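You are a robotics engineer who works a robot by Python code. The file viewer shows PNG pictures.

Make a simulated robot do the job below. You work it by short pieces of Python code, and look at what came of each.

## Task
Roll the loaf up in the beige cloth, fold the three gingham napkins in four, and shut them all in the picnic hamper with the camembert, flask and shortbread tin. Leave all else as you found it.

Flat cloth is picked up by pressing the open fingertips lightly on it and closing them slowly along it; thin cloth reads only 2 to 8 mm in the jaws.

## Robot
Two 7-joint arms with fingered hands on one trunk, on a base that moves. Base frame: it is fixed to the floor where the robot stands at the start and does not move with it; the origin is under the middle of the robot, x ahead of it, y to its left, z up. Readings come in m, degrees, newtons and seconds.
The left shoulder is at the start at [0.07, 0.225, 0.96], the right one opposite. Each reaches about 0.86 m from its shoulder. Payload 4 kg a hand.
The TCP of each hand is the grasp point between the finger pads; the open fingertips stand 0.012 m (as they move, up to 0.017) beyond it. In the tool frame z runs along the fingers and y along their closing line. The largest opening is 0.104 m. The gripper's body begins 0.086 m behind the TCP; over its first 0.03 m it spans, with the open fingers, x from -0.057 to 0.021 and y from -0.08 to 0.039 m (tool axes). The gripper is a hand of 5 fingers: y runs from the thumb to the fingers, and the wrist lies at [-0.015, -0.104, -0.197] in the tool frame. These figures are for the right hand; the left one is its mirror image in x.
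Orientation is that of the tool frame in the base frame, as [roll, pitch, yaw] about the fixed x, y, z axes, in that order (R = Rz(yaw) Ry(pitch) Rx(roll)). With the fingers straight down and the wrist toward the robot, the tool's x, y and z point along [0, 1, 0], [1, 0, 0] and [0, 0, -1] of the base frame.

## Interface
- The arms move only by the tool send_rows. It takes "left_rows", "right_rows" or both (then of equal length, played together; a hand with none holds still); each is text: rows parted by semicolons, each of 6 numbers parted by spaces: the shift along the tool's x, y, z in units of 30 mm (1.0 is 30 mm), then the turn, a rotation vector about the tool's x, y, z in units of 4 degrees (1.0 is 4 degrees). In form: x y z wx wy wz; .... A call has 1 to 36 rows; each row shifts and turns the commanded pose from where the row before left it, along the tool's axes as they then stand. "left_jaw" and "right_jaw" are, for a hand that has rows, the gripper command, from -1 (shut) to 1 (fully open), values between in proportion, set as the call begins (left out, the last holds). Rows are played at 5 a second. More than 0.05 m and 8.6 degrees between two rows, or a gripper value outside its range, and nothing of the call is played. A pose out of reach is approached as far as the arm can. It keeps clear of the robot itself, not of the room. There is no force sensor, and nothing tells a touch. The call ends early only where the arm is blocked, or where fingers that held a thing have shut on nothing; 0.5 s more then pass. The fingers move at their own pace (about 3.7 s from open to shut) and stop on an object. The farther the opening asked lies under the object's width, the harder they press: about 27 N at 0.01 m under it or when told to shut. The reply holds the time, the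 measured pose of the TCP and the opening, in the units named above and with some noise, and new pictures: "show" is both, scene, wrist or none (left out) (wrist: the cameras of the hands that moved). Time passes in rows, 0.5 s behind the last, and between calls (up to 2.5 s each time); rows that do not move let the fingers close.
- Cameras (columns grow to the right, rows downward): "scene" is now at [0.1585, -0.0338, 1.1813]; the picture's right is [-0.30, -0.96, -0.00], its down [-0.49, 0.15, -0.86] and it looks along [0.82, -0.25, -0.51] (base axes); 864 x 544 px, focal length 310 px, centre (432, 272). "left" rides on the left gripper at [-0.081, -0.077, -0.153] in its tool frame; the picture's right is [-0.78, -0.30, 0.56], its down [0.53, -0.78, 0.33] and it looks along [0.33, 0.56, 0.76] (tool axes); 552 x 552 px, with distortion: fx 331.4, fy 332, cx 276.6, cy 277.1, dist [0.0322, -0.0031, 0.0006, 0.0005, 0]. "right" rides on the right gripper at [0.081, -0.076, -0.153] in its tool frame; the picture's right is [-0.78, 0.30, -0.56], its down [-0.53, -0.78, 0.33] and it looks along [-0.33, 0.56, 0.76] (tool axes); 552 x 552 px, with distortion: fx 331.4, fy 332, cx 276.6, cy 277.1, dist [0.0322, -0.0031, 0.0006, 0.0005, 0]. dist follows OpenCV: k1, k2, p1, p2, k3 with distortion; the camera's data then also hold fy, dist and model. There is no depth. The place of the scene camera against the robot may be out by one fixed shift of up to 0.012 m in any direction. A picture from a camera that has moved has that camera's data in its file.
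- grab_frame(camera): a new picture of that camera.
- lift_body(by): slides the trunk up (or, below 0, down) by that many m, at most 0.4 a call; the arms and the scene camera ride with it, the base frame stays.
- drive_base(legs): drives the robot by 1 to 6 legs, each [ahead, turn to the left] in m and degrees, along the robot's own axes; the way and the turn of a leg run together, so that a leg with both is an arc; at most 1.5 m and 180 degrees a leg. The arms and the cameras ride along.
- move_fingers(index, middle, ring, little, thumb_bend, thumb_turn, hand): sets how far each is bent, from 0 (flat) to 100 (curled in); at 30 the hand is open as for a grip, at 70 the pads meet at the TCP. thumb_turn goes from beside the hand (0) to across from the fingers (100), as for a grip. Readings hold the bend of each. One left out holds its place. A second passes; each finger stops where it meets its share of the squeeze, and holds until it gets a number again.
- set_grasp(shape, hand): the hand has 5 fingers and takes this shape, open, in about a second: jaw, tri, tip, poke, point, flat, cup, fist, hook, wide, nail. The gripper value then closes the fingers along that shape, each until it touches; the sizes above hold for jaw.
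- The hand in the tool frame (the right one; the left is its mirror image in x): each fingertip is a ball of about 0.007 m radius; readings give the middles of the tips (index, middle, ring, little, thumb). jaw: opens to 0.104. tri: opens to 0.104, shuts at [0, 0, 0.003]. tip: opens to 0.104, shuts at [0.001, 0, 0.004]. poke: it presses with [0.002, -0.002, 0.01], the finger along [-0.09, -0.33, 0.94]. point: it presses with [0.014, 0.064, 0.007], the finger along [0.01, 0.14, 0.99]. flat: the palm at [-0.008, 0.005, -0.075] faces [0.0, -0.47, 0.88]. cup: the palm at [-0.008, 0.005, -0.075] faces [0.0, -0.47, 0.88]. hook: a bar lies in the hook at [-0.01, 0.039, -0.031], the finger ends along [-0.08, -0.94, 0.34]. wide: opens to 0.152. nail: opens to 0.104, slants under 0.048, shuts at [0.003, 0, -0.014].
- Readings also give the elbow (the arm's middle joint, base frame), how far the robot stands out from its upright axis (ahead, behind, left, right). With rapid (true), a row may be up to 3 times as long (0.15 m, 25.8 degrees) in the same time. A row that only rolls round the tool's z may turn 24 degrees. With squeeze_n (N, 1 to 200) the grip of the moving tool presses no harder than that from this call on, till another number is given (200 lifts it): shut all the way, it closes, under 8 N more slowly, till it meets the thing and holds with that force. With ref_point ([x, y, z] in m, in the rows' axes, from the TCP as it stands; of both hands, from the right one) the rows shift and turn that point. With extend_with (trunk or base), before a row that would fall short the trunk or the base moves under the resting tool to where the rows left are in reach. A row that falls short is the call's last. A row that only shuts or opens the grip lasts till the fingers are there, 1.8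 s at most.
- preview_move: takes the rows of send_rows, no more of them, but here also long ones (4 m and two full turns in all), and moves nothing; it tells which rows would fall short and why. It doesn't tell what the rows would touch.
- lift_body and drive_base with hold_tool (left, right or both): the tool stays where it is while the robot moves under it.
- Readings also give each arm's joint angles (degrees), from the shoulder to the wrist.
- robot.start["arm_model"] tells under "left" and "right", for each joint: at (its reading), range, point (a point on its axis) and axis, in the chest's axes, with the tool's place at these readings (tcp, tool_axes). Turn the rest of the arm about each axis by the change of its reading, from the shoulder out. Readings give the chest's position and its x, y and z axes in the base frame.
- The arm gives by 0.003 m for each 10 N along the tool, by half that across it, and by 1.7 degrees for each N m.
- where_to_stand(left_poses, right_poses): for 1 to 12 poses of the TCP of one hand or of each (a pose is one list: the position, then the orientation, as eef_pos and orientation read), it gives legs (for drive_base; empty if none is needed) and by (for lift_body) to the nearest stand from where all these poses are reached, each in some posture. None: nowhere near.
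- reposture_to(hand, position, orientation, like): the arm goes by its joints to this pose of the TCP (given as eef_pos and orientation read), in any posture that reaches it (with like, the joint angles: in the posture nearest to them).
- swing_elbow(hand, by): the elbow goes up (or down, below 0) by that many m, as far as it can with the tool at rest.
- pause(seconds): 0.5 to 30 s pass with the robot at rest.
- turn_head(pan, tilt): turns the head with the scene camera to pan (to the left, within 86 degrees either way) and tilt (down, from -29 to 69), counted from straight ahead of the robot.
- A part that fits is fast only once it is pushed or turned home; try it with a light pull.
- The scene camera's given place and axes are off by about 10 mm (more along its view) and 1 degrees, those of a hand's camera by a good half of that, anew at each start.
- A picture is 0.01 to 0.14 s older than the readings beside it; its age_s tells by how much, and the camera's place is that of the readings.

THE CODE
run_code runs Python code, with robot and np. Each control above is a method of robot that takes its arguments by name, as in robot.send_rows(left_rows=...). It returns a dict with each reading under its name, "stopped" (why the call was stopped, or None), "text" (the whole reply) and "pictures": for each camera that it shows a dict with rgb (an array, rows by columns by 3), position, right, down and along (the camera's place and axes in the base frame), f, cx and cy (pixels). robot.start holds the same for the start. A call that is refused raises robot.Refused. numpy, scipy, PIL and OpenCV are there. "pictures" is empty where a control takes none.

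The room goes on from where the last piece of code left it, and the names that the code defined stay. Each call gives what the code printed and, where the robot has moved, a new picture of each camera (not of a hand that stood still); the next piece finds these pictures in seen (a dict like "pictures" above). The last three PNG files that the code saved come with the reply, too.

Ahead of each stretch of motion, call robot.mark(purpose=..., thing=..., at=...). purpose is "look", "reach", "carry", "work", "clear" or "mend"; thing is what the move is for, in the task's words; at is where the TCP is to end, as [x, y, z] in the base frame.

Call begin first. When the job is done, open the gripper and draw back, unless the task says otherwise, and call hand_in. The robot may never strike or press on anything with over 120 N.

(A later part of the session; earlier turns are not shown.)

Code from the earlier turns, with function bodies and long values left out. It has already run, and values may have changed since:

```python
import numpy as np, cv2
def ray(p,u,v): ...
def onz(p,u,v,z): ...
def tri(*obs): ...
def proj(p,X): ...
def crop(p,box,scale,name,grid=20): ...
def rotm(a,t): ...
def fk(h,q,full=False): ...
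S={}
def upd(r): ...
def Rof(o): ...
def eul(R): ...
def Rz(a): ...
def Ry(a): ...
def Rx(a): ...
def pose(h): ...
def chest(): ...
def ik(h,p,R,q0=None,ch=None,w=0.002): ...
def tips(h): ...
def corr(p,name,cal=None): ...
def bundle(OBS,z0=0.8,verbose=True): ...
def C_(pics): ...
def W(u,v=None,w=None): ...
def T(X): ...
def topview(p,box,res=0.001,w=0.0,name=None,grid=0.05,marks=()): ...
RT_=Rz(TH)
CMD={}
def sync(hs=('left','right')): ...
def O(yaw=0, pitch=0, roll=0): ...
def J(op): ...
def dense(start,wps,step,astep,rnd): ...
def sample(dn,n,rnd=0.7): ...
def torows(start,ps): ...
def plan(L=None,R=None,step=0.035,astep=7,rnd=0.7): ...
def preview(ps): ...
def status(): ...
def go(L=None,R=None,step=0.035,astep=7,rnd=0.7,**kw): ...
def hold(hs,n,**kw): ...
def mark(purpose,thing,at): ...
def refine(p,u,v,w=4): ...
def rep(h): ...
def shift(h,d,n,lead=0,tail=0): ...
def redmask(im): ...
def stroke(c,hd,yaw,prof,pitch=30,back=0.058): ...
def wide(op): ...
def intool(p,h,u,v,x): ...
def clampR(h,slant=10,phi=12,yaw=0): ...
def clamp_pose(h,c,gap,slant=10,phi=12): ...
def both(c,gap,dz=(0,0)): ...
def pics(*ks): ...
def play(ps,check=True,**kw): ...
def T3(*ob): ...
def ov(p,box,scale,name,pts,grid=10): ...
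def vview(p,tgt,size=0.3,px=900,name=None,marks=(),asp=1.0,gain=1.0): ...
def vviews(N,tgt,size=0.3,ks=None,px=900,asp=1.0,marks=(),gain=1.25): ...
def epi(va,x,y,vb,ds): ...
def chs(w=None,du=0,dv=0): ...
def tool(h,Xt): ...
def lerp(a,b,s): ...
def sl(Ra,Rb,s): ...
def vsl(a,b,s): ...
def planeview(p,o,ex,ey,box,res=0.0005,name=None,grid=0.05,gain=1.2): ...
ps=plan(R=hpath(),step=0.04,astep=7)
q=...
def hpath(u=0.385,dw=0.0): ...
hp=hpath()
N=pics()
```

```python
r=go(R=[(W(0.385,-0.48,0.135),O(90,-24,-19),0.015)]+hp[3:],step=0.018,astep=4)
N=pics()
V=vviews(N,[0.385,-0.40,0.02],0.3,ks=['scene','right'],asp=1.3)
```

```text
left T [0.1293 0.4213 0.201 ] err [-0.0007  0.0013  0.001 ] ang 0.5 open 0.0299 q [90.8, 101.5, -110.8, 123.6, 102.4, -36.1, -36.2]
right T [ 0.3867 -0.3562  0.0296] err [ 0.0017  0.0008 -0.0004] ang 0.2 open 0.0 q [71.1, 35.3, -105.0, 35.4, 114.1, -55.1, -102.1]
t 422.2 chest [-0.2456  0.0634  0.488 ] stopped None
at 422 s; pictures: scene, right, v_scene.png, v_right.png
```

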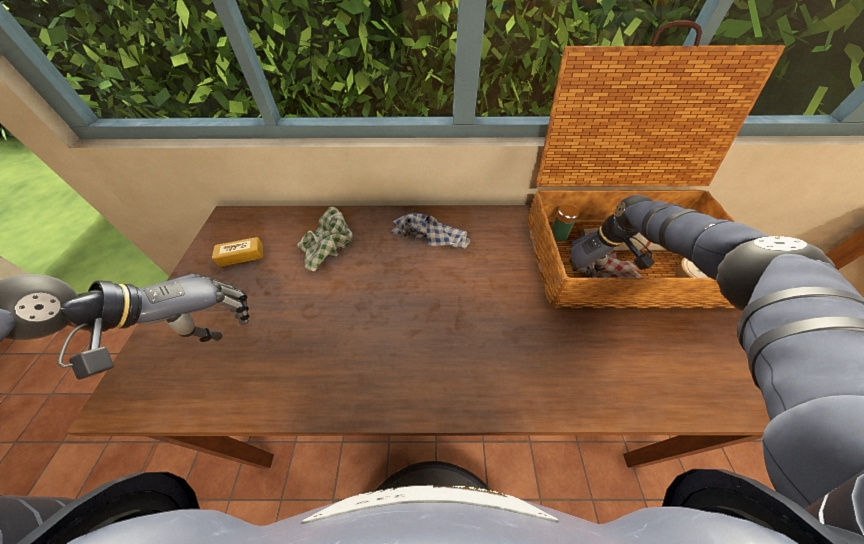

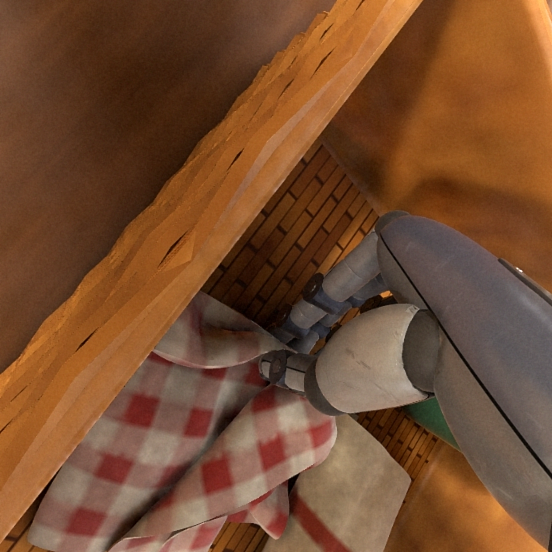

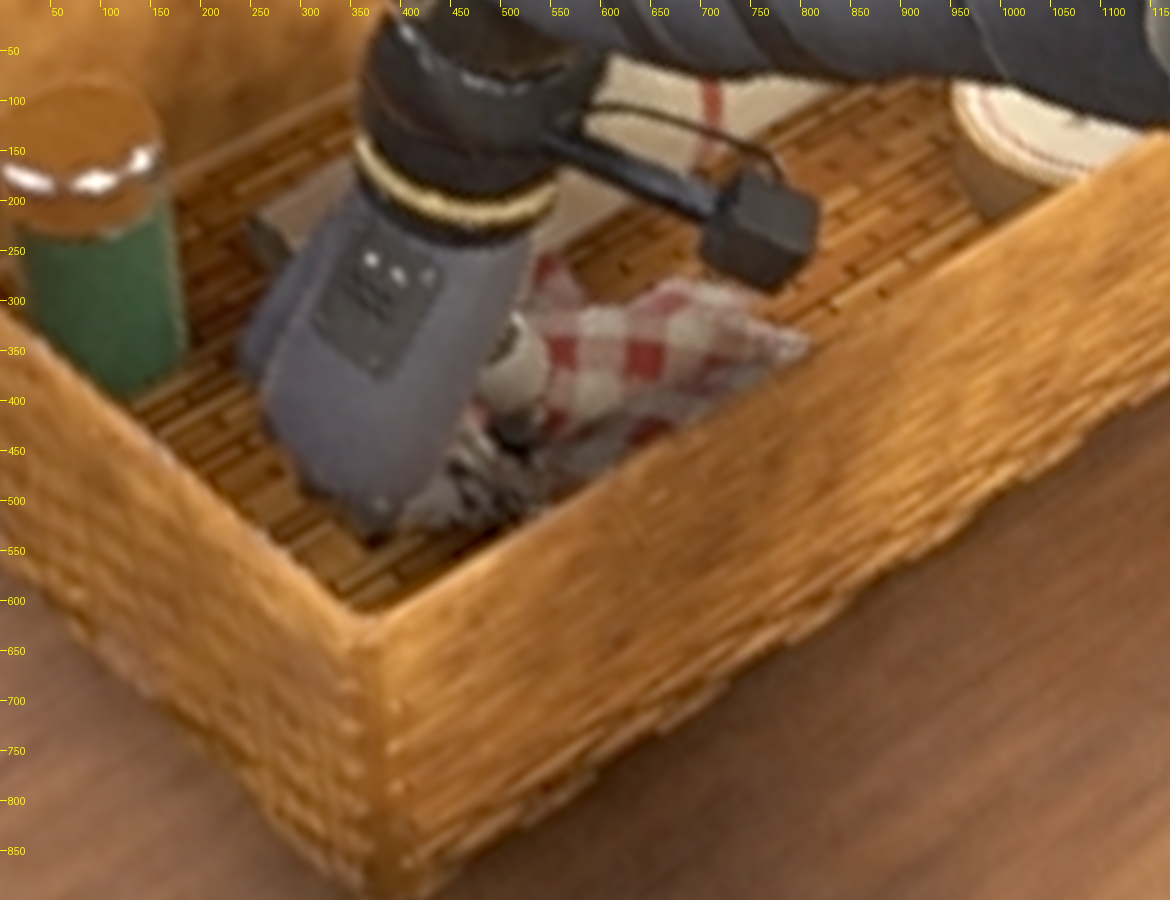

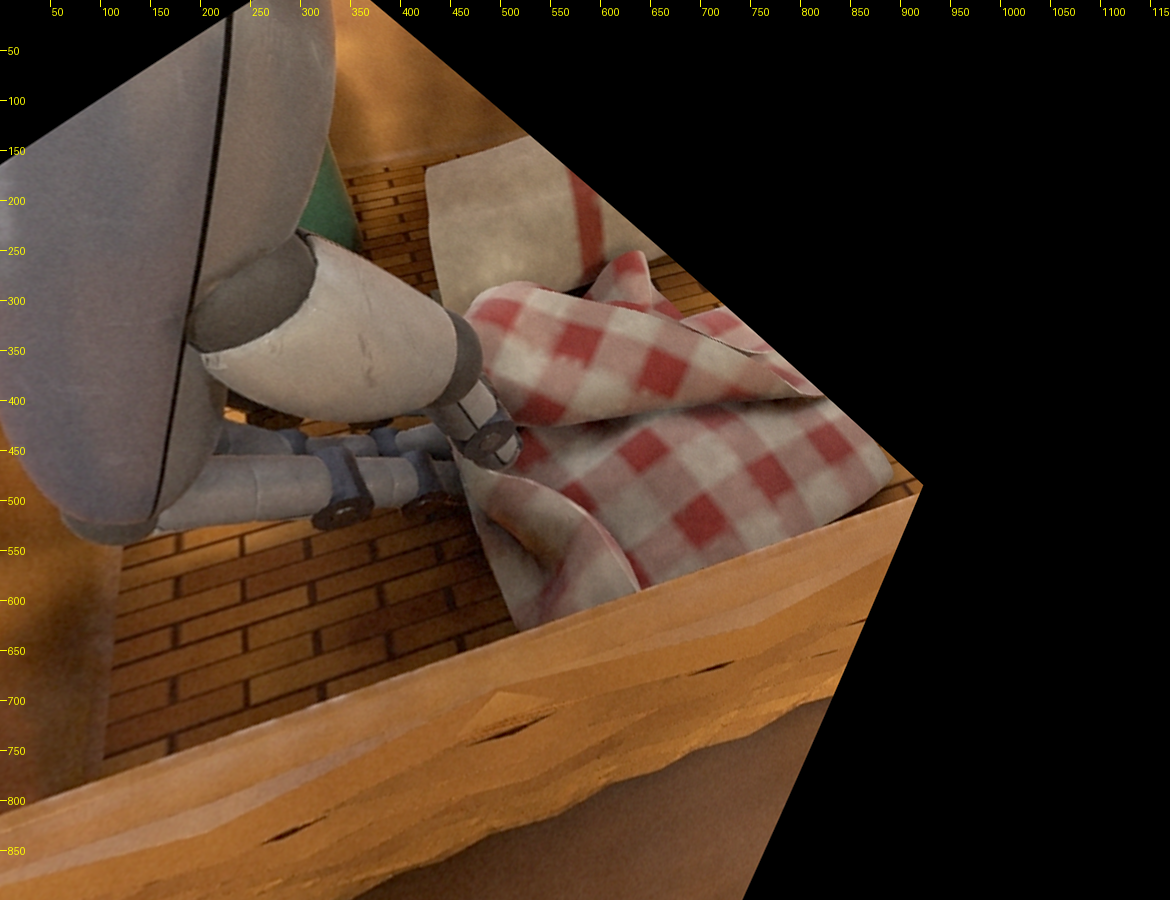

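```python
def stand(u0,v0,hd,cw): return W(u0,v0,cw),RT_@Rz(hd)
c,C=chest();print(np.round(RT_.T@C,3))
seeds={'left':[[60,40,-70,80,60,-40,-20],[60,40,-70,80,-60,40,100],[40,30,-40,80,0,-40,0]],'right':[[60,40,-70,80,-40,50,90],[70,35,-100,40,110,-55,-100],[67,6,-116,92,25,-75,112]]}
def bestik(h,p,R,ch):
    rs=[ik(h,p,R,s,ch) for s in seeds[h]]
    return min(rs,key=lambda a:a[1]+a[2]*0.003)
vc=-0.42
poses=[(0.32,0.27,0),(0.325,0.135,-5),(0.425,0.03,-15)]
for u0 in(-0.245,-0.215):
 for v0,hd in[(0.063,-20),(0.063,-30),(-0.05,-20),(-0.12,-10),(-0.12,-20),(-0.2,0),(-0.2,-10)]:
  for cw in(0.40,):
    out=[]
    for u,w,pt in poses:
        a=bestik('left',W(u,vc+0.0625,w),O(0,pt,-20),stand(u0,v0,hd,cw));b=bestik('right',W(u,vc-0.0625,w),O(0,pt,20),stand(u0,v0,hd,cw))
        out.append((a[1],a[0][3],b[1],b[0][3]))
    print(u0,v0,hd,cw,[tuple(float(x) for x in o) for o in out])
print(S['text'] if 'text' in S else S.keys())
```

```text
[[ 1.    -0.007  0.   ]
 [ 0.007  1.     0.   ]
 [-0.     0.     1.   ]]
-0.245 0.063 -20 0.4 [(0.0, 38.7, 0.0, 39.9), (0.003, 32.5, 0.0, 24.2), (0.057, 11.8, 0.0584, 7.1)]
-0.245 0.063 -30 0.4 [(0.0, 58.5, 0.004, 7.1), (0.0, 52.5, 0.013, 7.1), (0.0292, 7.2, 0.0799, 7.1)]
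-0.245 -0.05 -20 0.4 [(0.0, 77.6, 0.0, 69.0), (0.0, 72.4, 0.0, 61.2), (0.0056, 7.2, 0.0321, 7.1)]
-0.245 -0.12 -10 0.4 [(0.0, 81.7, 0.0, 89.7), (0.0, 76.2, 0.0, 83.5), (0.004, 7.9, 0.0018, 7.1)]
-0.245 -0.12 -20 0.4 [(0.0, 92.7, 0.0, 79.3), (0.0, 87.9, 0.0, 72.2), (0.0, 43.9, 0.02, 7.1)]
-0.245 -0.2 0 0.4 [(0.0, 85.9, 0.0, 105.9), (0.0, 80.1, 0.0, 100.2), (0.0033, 14.0, 0.0, 54.1)]
-0.245 -0.2 -10 0.4 [(0.0, 96.4, 0.0, 97.3), (0.0, 91.2, 0.0, 91.2), (0.0, 45.0, 0.0, 34.0)]
-0.215 0.063 -20 0.4 [(0.0, 47.3, 0.0, 52.1), (0.0, 39.8, 0.0, 42.4), (0.0442, 15.1, 0.045, 7.1)]
-0.215 0.063 -30 0.4 [(0.0, 64.1, 0.0, 31.4), (0.0, 59.1, 0.0021, 7.1), (0.017, 7.2, 0.065, 7.1)]
-0.215 -0.05 -20 0.4 [(0.0, 82.9, 0.0, 77.4), (0.0, 78.2, 0.0, 70.5), (0.0, 29.3, 0.0186, 7.1)]
-0.215 -0.12 -10 0.4 [(0.0, 87.5, 0.0, 96.7), (0.0, 82.5, 0.0, 90.9), (0.0, 33.1, 0.0, 38.2)]
-0.215 -0.12 -20 0.4 [(0.0, 97.8, 0.0, 87.2), (0.0, 93.4, 0.0, 80.8), (0.0, 55.2, 0.0064, 7.1)]
-0.215 -0.2 0 0.4 [(0.0, 92.3, 0.0, 112.3), (0.0, 86.9, 0.0, 106.9), (0.0, 36.2, 0.0, 65.3)]
-0.215 -0.2 -10 0.4 [(0.0, 102.1, 0.0, 104.3), (0.0, 97.2, 0.0, 98.5), (0.0, 56.9, 0.0, 50.7)]
dict_keys(['stopped', 'time', 'left_eef_pos', 'left_orientation', 'left_opening', 'left_shape', 'left_bend', 'left_fingertips', 'left_joint angles', 'left_elbow', 'right_eef_pos', 'right_orientation', 'right_opening', 'right_shape', 'right_bend', 'right_fingertips', 'right_joint angles', 'right_elbow', 'trunk travel left (down, up)', 'robot x, y, heading', 'stands out', 'chest position', 'chest axes', 'head pan, tilt', 'cut short', "right joints allow a turn about the tool's z of", "left joints allow a turn about the tool's z of", 'stopped in row 6 (left hand)', 'left hand out of reach, approached as far as the arm can', 'right hand out of reach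, approached as far as the arm can'])
at 422 s; pictures: none, as the robot has not moved
```

```python
mark('mend','red napkin: take the fold in both hands',W(0.25,-0.02,0.25))
ps=plan(R=[(W(0.385,-0.38,0.10),O(90,-25,-14),0.025),(W(0.38,-0.38,0.28),O(85,-18,-14)),(W(0.30,-0.18,0.29),O(45,0,0)),(W(0.25,-0.02,0.25),O(0,0,15))],
        L=[(W(0.25,0.13,0.30),O(-5,0,-45),0.013)],step=0.04,astep=7)
print(len(ps['left']))
r=play(ps,jl=0.05)
robot.pause(seconds=0.5)
N=pics()
V=vviews(N,[0.25,0.02,0.21],0.26,asp=1.2)
```

```text
28
left T [0.2501 0.1306 0.3005] err [0.0001 0.0006 0.0005] ang 0.6 open 0.0493 q [83.6, 58.2, -94.0, 123.4, 53.8, -32.8, 93.0]
right T [ 0.251  -0.0199  0.25  ] err [0.001  0.0001 0.    ] ang 0.1 open 0.0 q [96.5, 44.9, -107.6, 124.6, 47.2, -61.2, 99.4]
t 428.3 chest [-0.2456  0.0633  0.4869] stopped None
at 429 s; pictures: scene, right, left, v_scene.png, v_left.png, v_right.png
```

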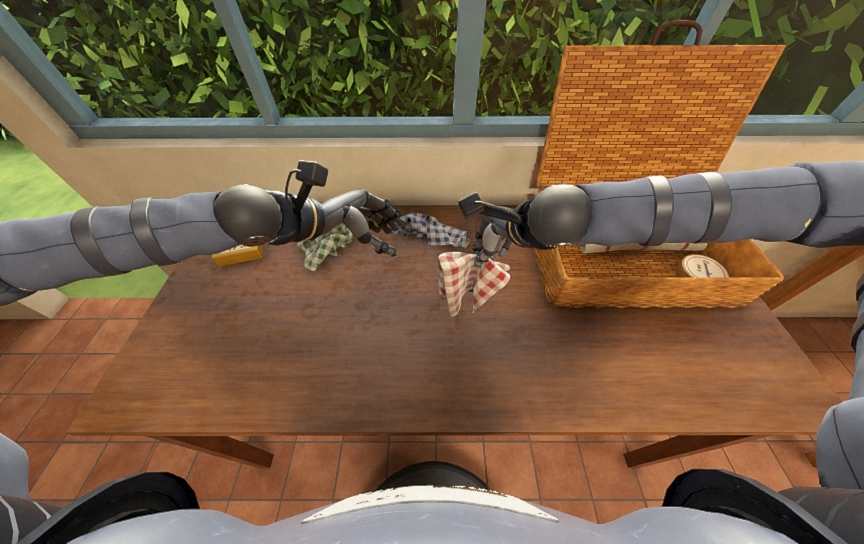

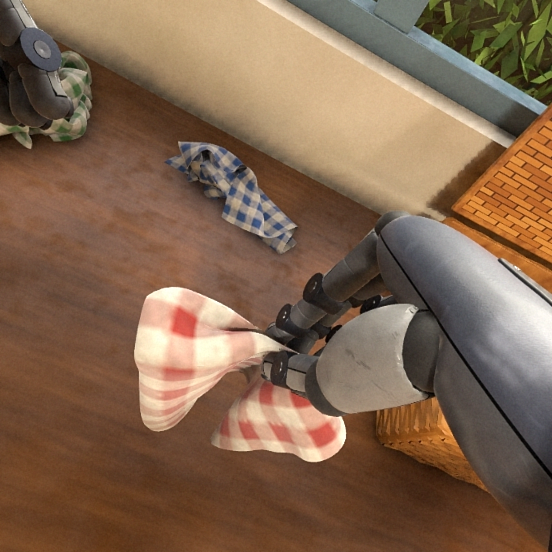

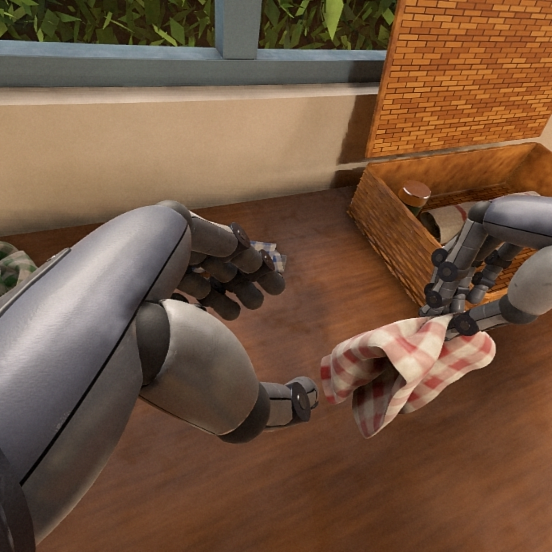

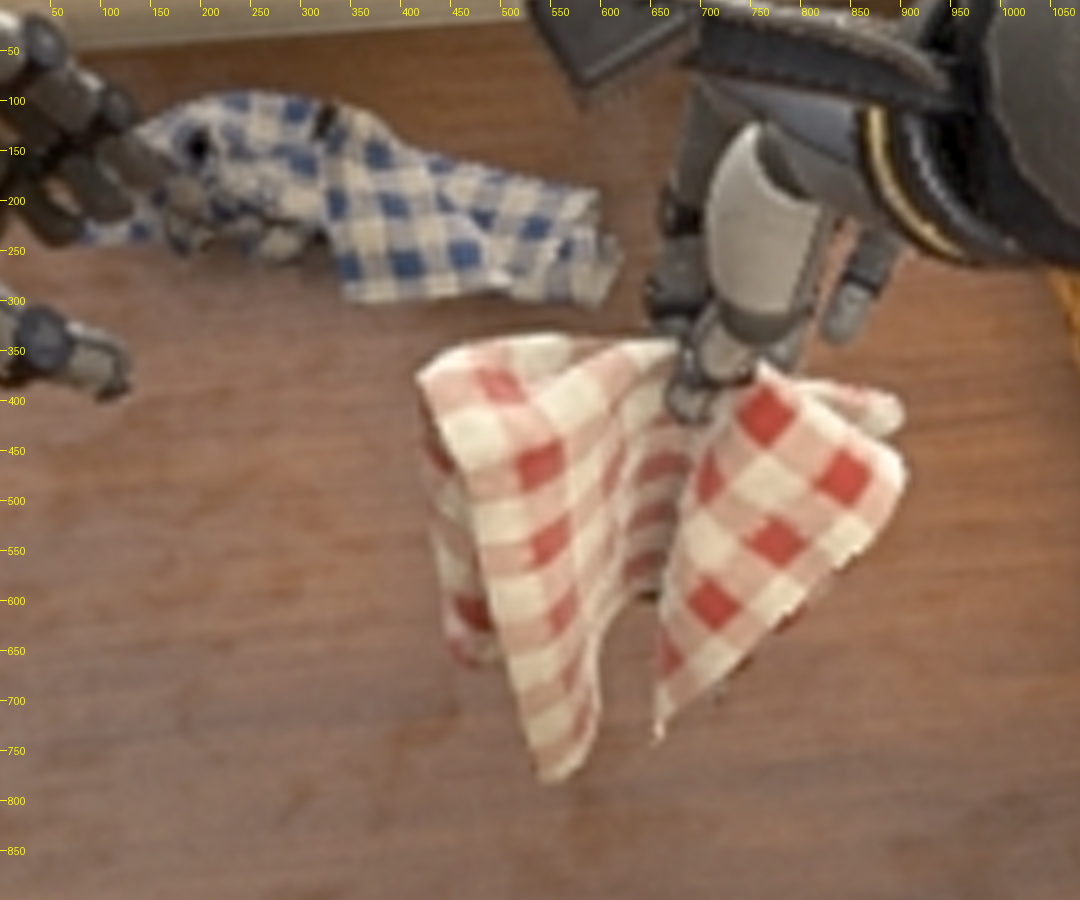

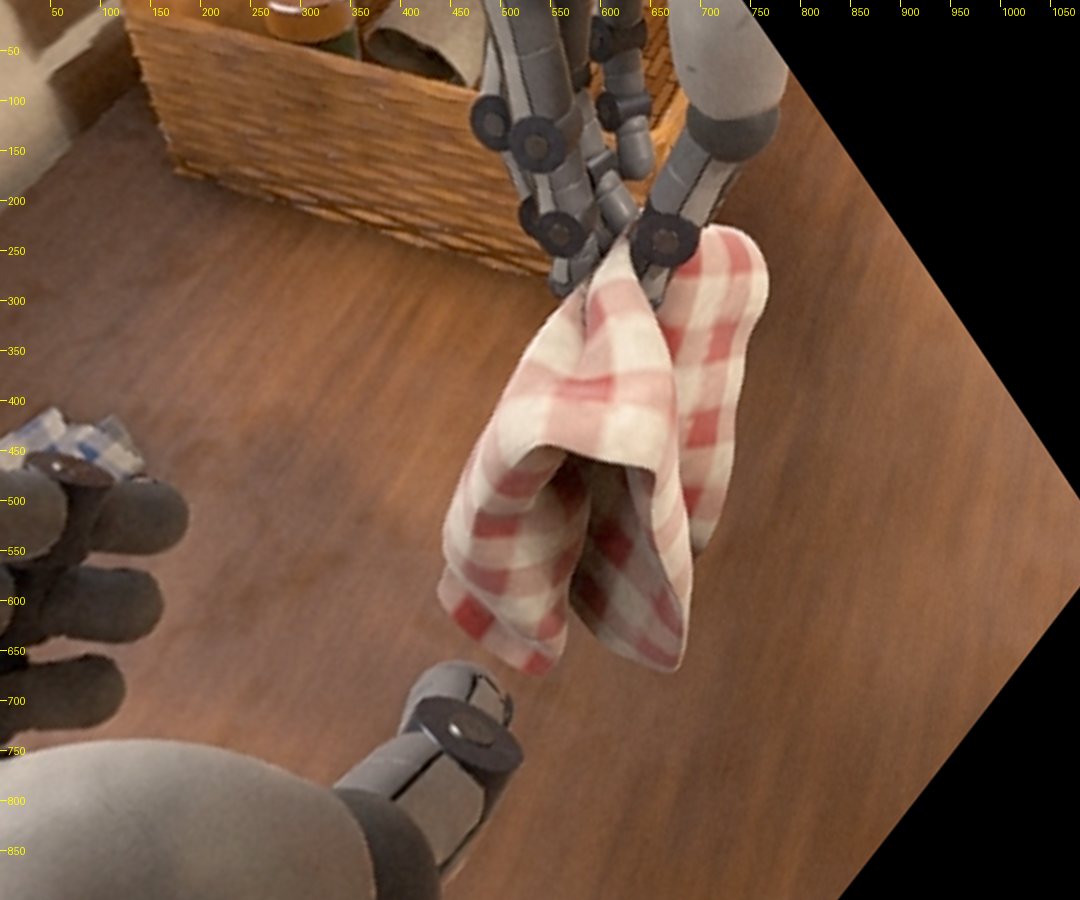

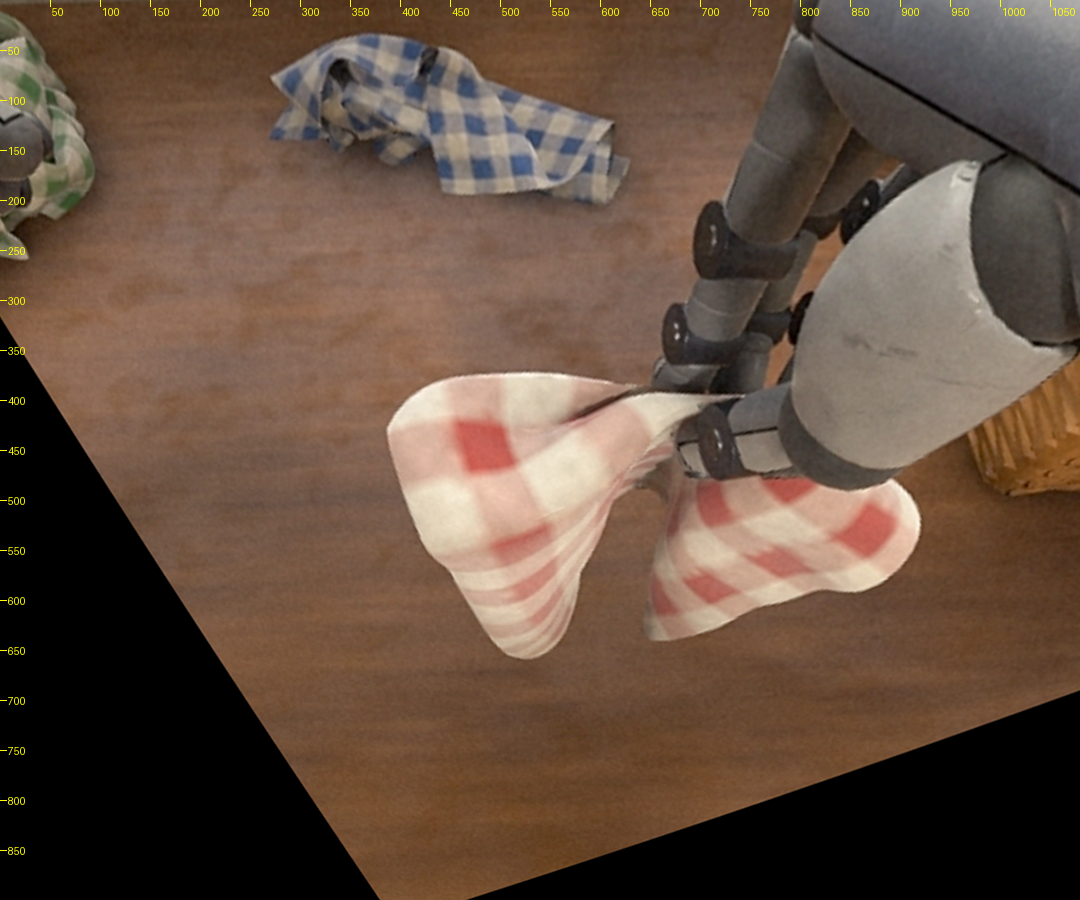

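```python
K1,e1=T3((V['left'],540,445),(V['scene'],420,378),(V['right'],388,432));print(K1,e1)
K2,e2=T3((V['left'],655,470),(V['scene'],462,465),(V['right'],435,555));print(K2,e2)
print('red sq top',T3((V['left'],585,387),(V['scene'],500,385),(V['right'],482,445)))
print('N1',T3((V['left'],678,668),(V['scene'],545,780)))
print('F1',T3((V['left'],540,672),(V['scene'],490,665)))
print('apex',T3((V['left'],622,238),(V['scene'],675,342),(V['right'],740,398)))
print('near edge pts')
for xy in [(637,490),(650,560),(670,610)]:
    print(xy,epi(V['left'],*xy,V['scene'],np.arange(0.25,0.36,0.015)))
```

```text
[0.236  0.0534 0.2621] [0.0, 0.0001, 0.0001]
[0.2107 0.0443 0.2547] [0.0004, 0.0006, 0.0006]
red sq top (array([0.2328, 0.0327, 0.2608]), [0.0003, 0.0004, 0.0004])
N1 (array([0.1962, 0.0243, 0.115 ]), [0.0, 0.0])
F1 (array([0.2428, 0.0388, 0.1074]), [0.0026, 0.0026])
apex (array([ 0.242 , -0.0194,  0.2619]), [0.0008, 0.0038, 0.0045])
near edge pts
(637, 490) [([0.213, 0.051, 0.254], [437.0, 465.0]), ([0.215, 0.043, 0.241], [469.0, 486.0]), ([0.216, 0.035, 0.229], [499.0, 506.0]), ([0.218, 0.027, 0.217], [529.0, 525.0]), ([0.22, 0.018, 0.204], [557.0, 544.0]), ([0.222, 0.01, 0.192], [584.0, 561.0]), ([0.224, 0.002, 0.179], [610.0, 578.0]), ([0.226, -0.006, 0.167], [635.0, 595.0])]
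(650, 560) [([0.205, 0.063, 0.246], [396.0, 513.0]), ([0.206, 0.055, 0.233], [426.0, 535.0]), ([0.207, 0.048, 0.22], [455.0, 557.0]), ([0.209, 0.04, 0.207], [483.0, 578.0]), ([0.21, 0.033, 0.194], [510.0, 598.0]), ([0.212, 0.025, 0.181], [535.0, 617.0]), ([0.213, 0.018, 0.168], [560.0, 636.0]), ([0.215, 0.011, 0.155], [584.0, 653.0])]
(670, 610) [([0.197, 0.071, 0.241], [369.0, 552.0]), ([0.198, 0.064, 0.227], [398.0, 576.0]), ([0.199, 0.057, 0.214], [426.0, 599.0]), ([0.2, 0.05, 0.201], [454.0, 621.0]), ([0.201, 0.043, 0.188], [480.0, 642.0]), ([0.202, 0.036, 0.174], [505.0, 663.0]), ([0.203, 0.029, 0.161], [529.0, 683.0]), ([0.204, 0.022, 0.148], [552.0, 702.0])]
at 429 s; pictures: none, as the robot has not moved
```

```python
def campos(h,p,R): return T(p+R@np.array([0.081 if h=='right' else -0.081,-0.077,-0.153]))
Rl=O(18,18,-45);x,y,z=(RT_.T@Rl).T;tg=np.array([0.2285,0.031,0.245])
print(campos('left',W(tg),Rl),campos('right',*CMD['right']),np.linalg.norm(campos('left',W(tg),Rl)-campos('right',*CMD['right'])))
ps=plan(L=[(W(tg-0.045*z),Rl),(W(tg),Rl,0.01)],step=0.02,astep=5);print(preview(ps))
```

```text
[0.0945 0.041  0.3786] [0.173  0.0186 0.4188] 0.09098070855761128
every row is in reach
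left fingertips at the last pose, as now bent (base frame): [[0.829, -1.033, 1.056], [0.828, -1.02, 1.044], [0.824, -1.006, 1.036], [0.82, -0.987, 1.035], [0.772, -1.053, 1.032]]
at 430 s; pictures: scene
```

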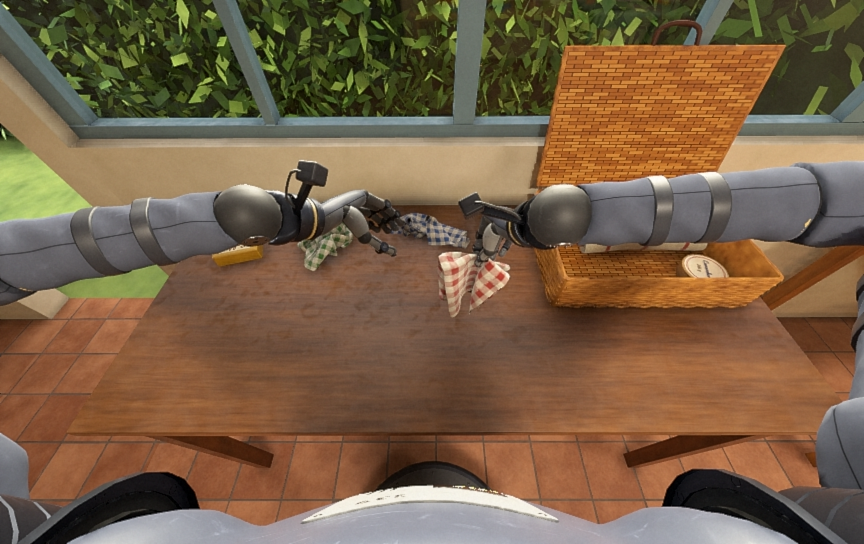

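```python
mark('mend','red napkin: closed end of the fold',W(tg))
r=play(ps,jl=0.056)
N=pics()
V=vviews(N,[0.23,0.02,0.24],0.2,asp=1.2)
```

```text
left T [0.229  0.0316 0.2441] err [ 0.0005  0.0006 -0.0009] ang 0.5 open 0.0548 q [58.1, 30.3, -92.3, 128.1, -11.7, -80.3, 129.1]
right T [ 0.2512 -0.0199  0.2497] err [ 0.0012  0.0001 -0.0003] ang 0.3 open 0.0 q [96.4, 44.9, -107.7, 124.5, 47.1, -61.1, 99.3]
t 432.7 chest [-0.2455  0.0633  0.4878] stopped None
at 433 s; pictures: scene, left, v_scene.png, v_left.png, v_right.png
```

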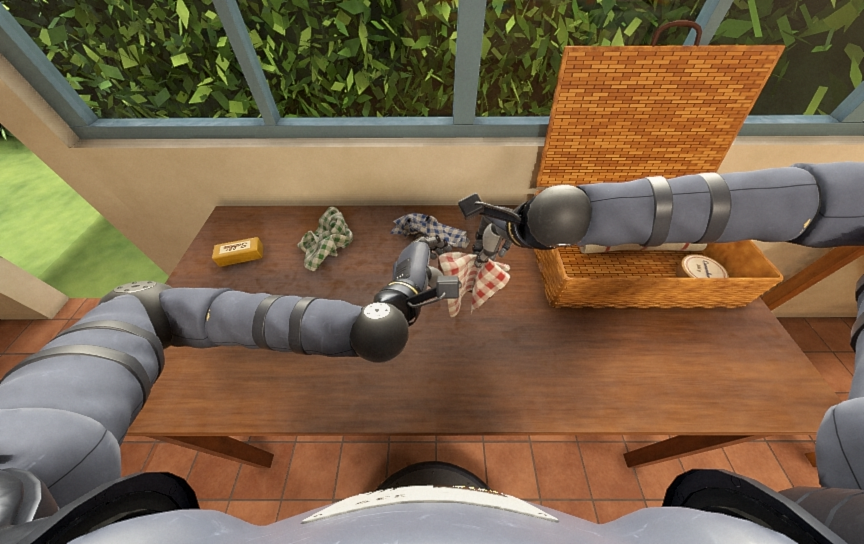

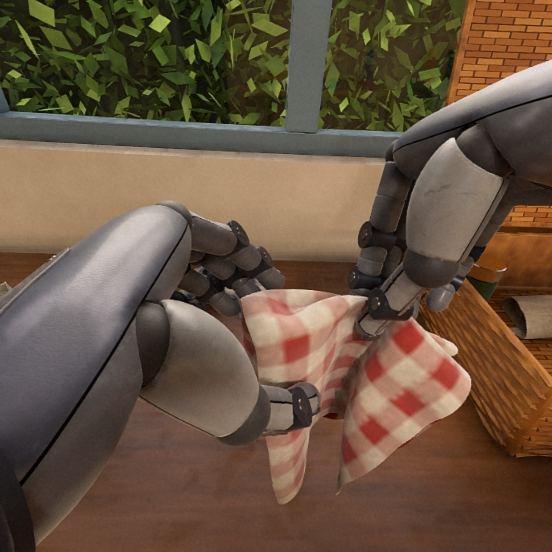

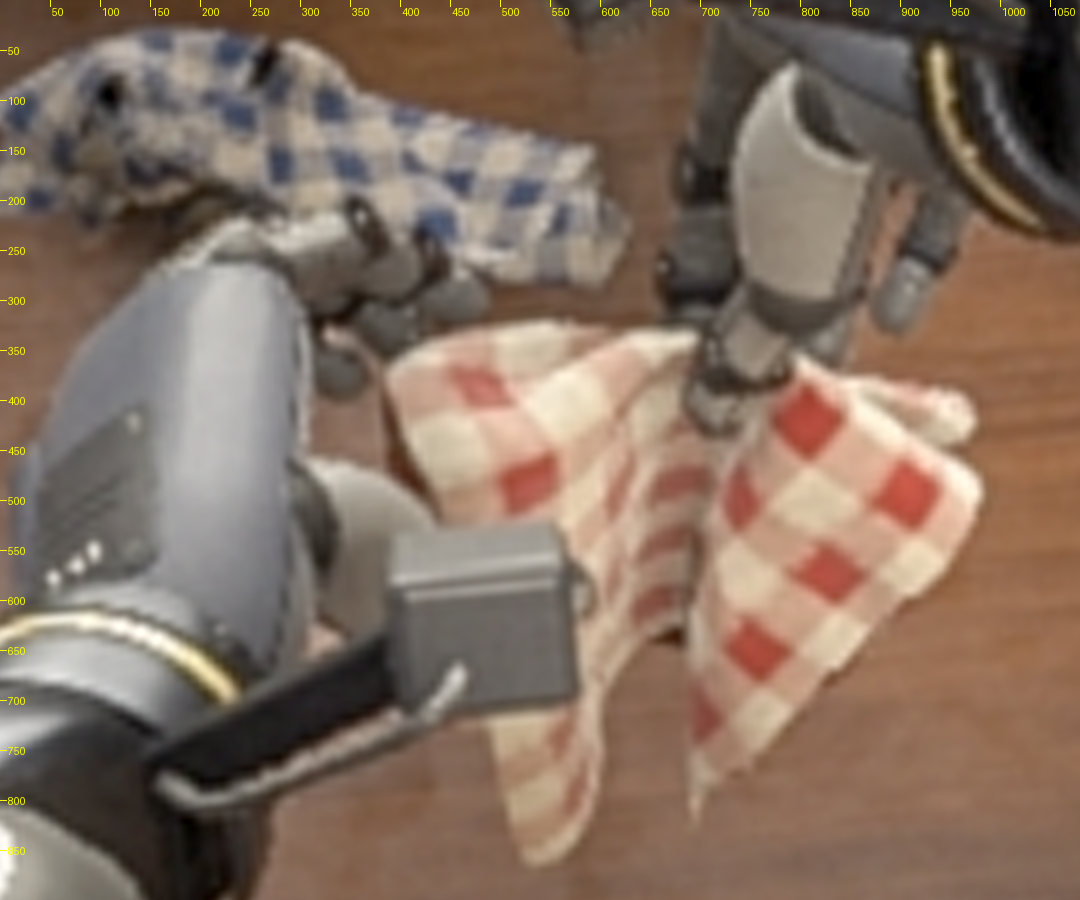

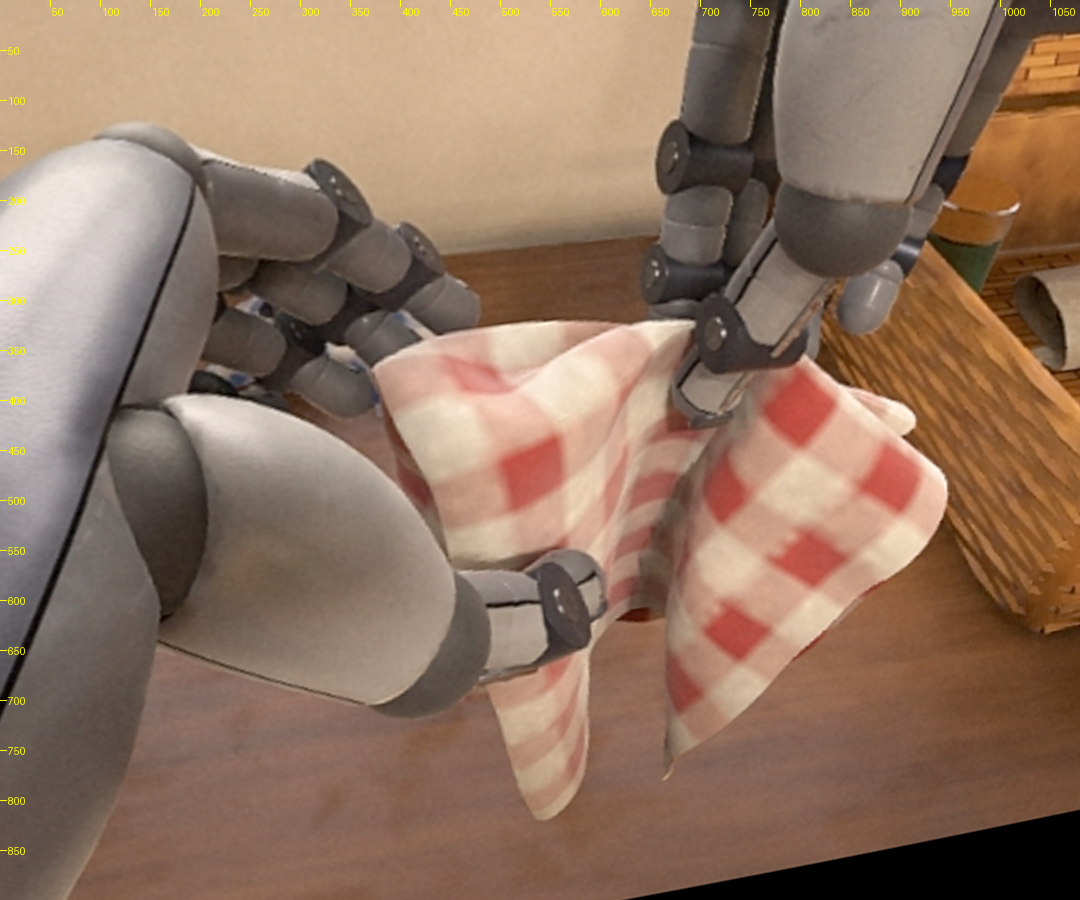

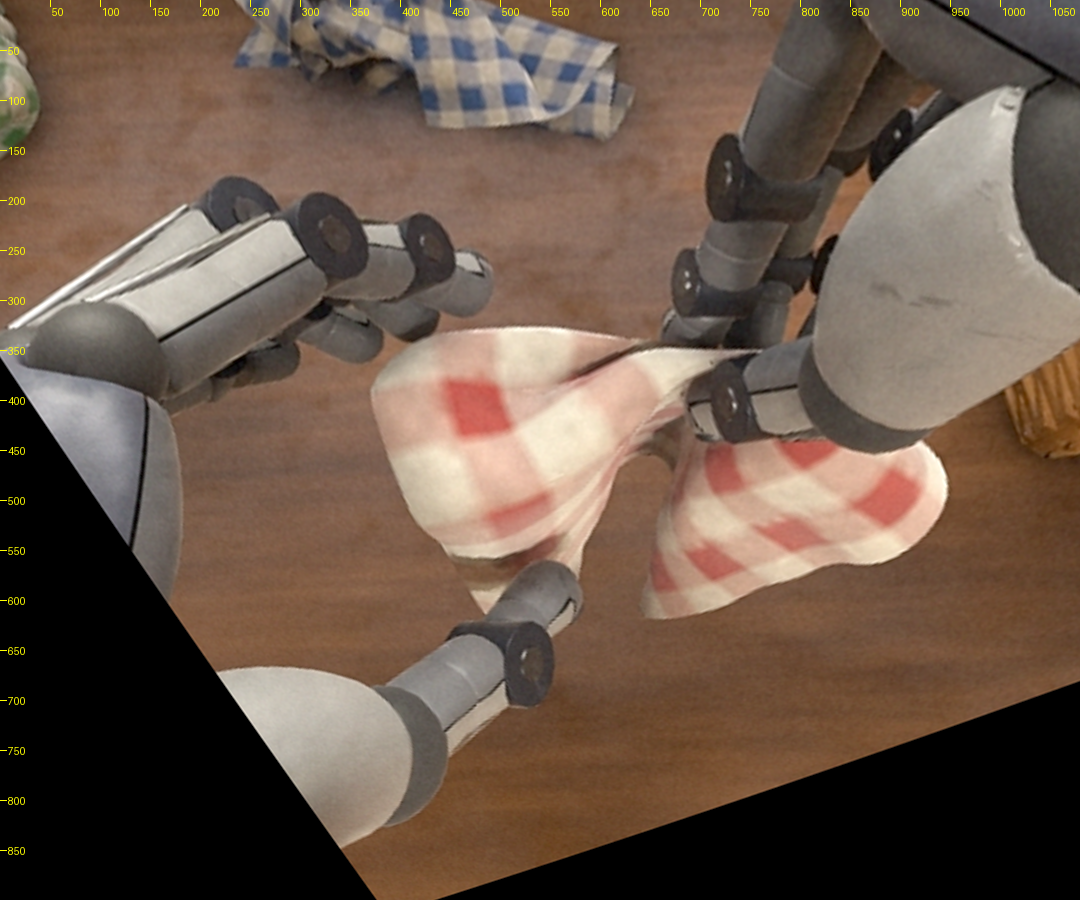

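```python
r=play({'left':shift('left',(0,0.002,0),6,tail=4)},jl=0.0,sq=18)
N=pics()
V=vviews(N,[0.23,0.02,0.24],0.2,asp=1.2)
```

```text
left T [0.2296 0.0338 0.2446] err [ 0.0011  0.0008 -0.0004] ang 0.6 open 0.0 q [59.0, 30.7, -93.0, 128.3, -11.5, -80.3, 129.8]
right T [ 0.2512 -0.0198  0.2496] err [ 0.0012  0.0002 -0.0004] ang 0.3 open 0.0 q [96.4, 44.9, -107.7, 124.5, 47.1, -61.1, 99.3]
t 437.1 chest [-0.2455  0.0633  0.4878] stopped None
at 438 s; pictures: scene, left, v_scene.png, v_left.png, v_right.png
```

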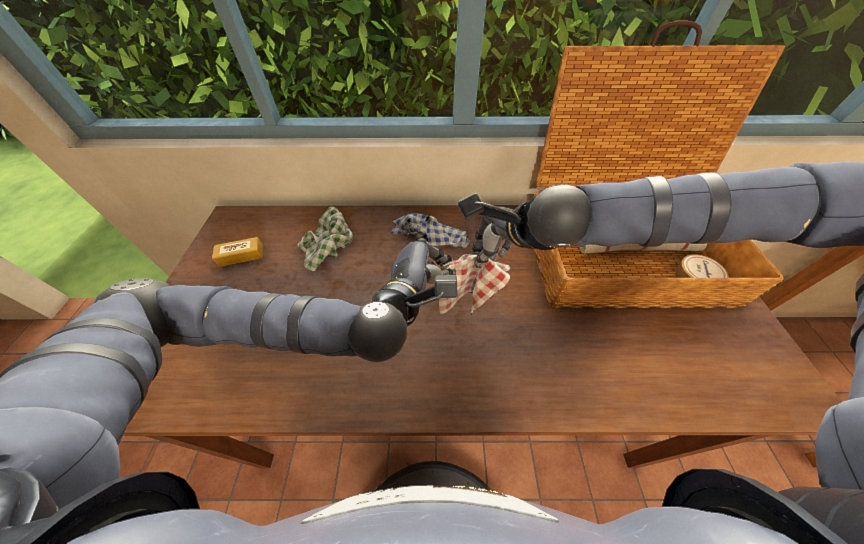

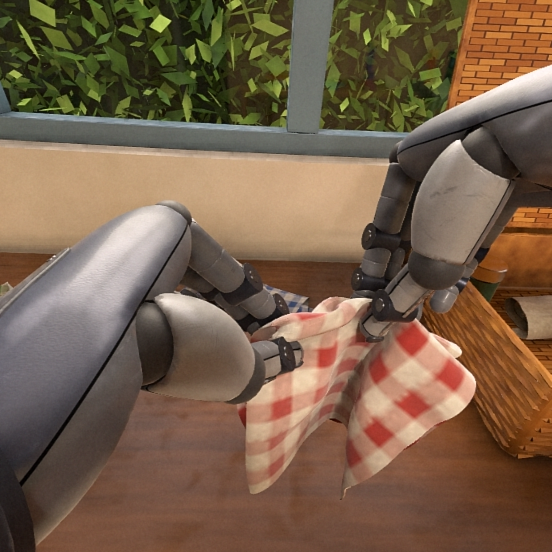

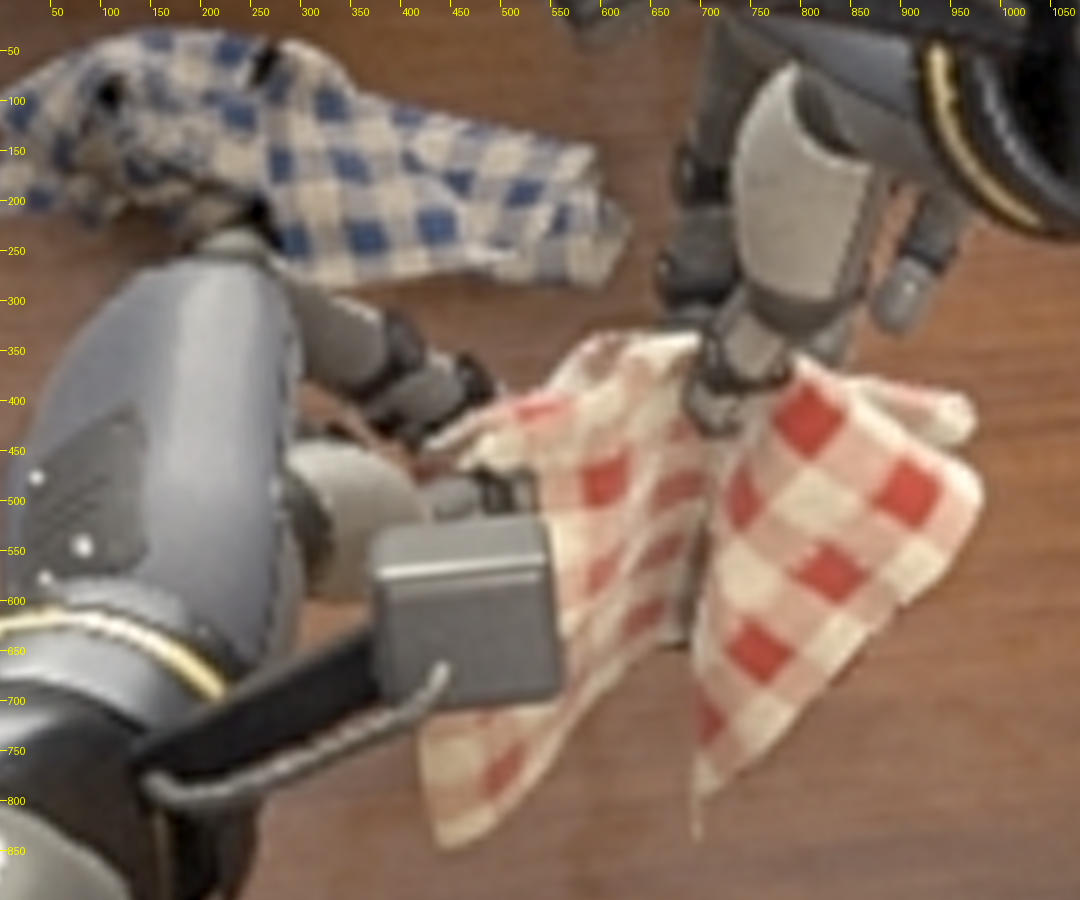

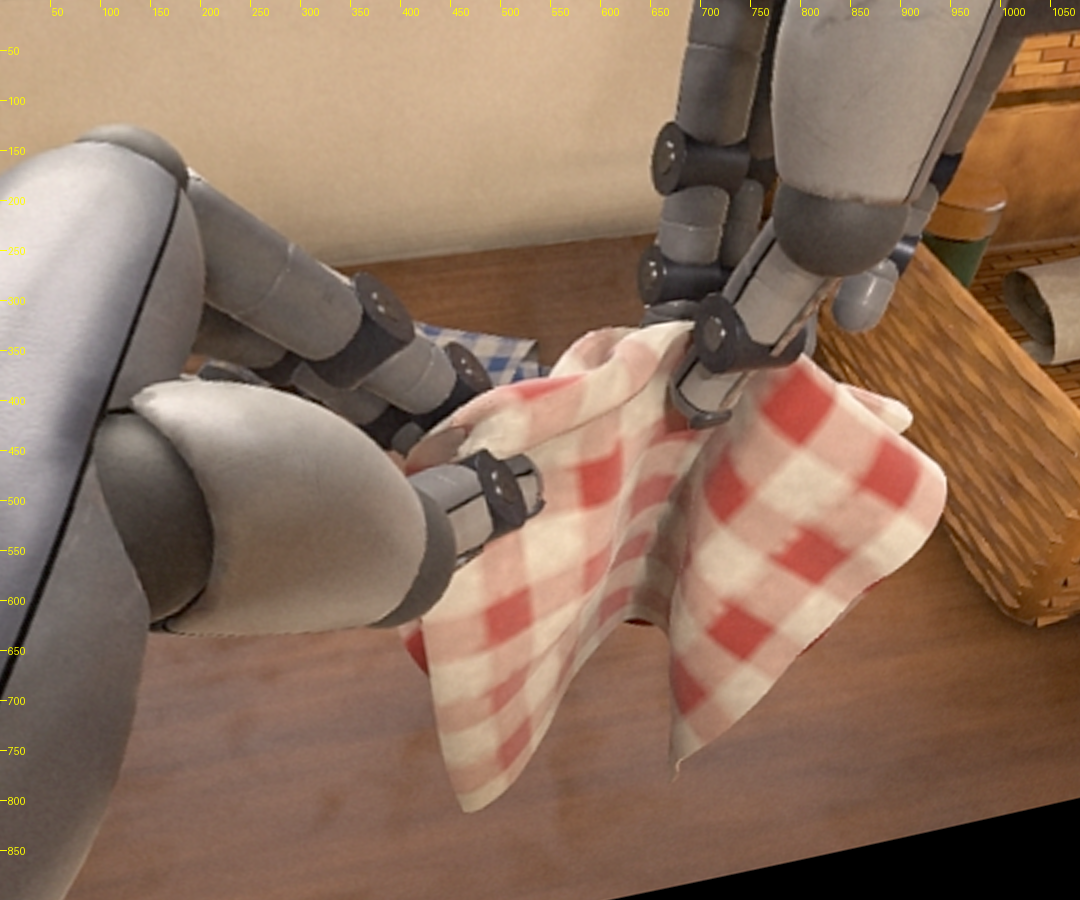

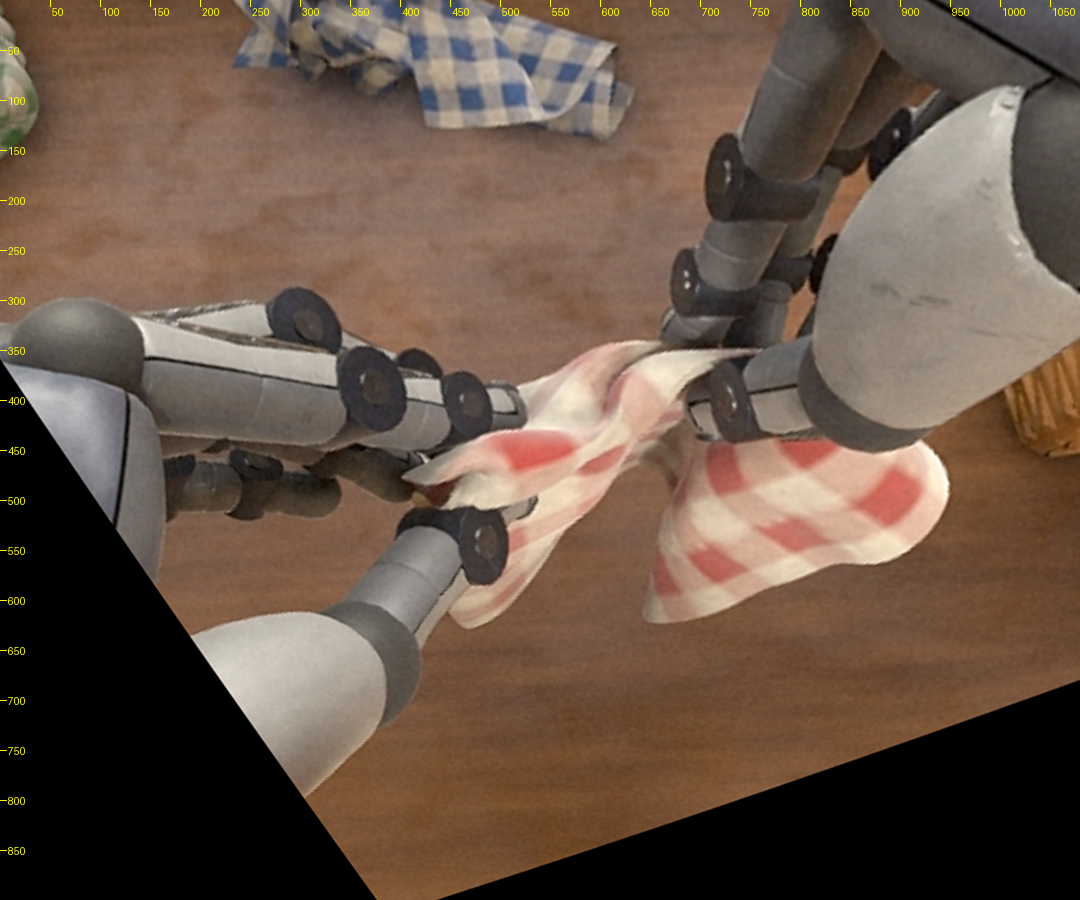

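```python
mark('mend','red napkin: slide the right pinch along the fold',W(0.245,-0.078,0.246))
p0=T(CMD['right'][0])
ps={'right':[CMD['right']]*2+[(W(lerp(p0,(0.248,-0.043,0.248),(i+1)/5)),O(8*(i+1)/5,0,15)) for i in range(5)]}
r=play(ps,sq=1.5)
N=pics()
V=vviews(N,[0.23,0.0,0.24],0.2,asp=1.2,ks=['left','right'])
```

```text
left T [0.2295 0.0321 0.2447] err [ 0.001  -0.0009 -0.0003] ang 0.4 open 0.0 q [59.0, 30.4, -93.0, 128.2, -11.5, -80.2, 129.9]
right T [ 0.2491 -0.0406  0.248 ] err [0.0011 0.0024 0.    ] ang 0.6 open 0.0 q [97.1, 51.0, -109.1, 124.3, 49.9, -52.1, 87.0]
t 439.8 chest [-0.2455  0.0633  0.4878] stopped None
at 440 s; pictures: scene, right, v_left.png, v_right.png
```

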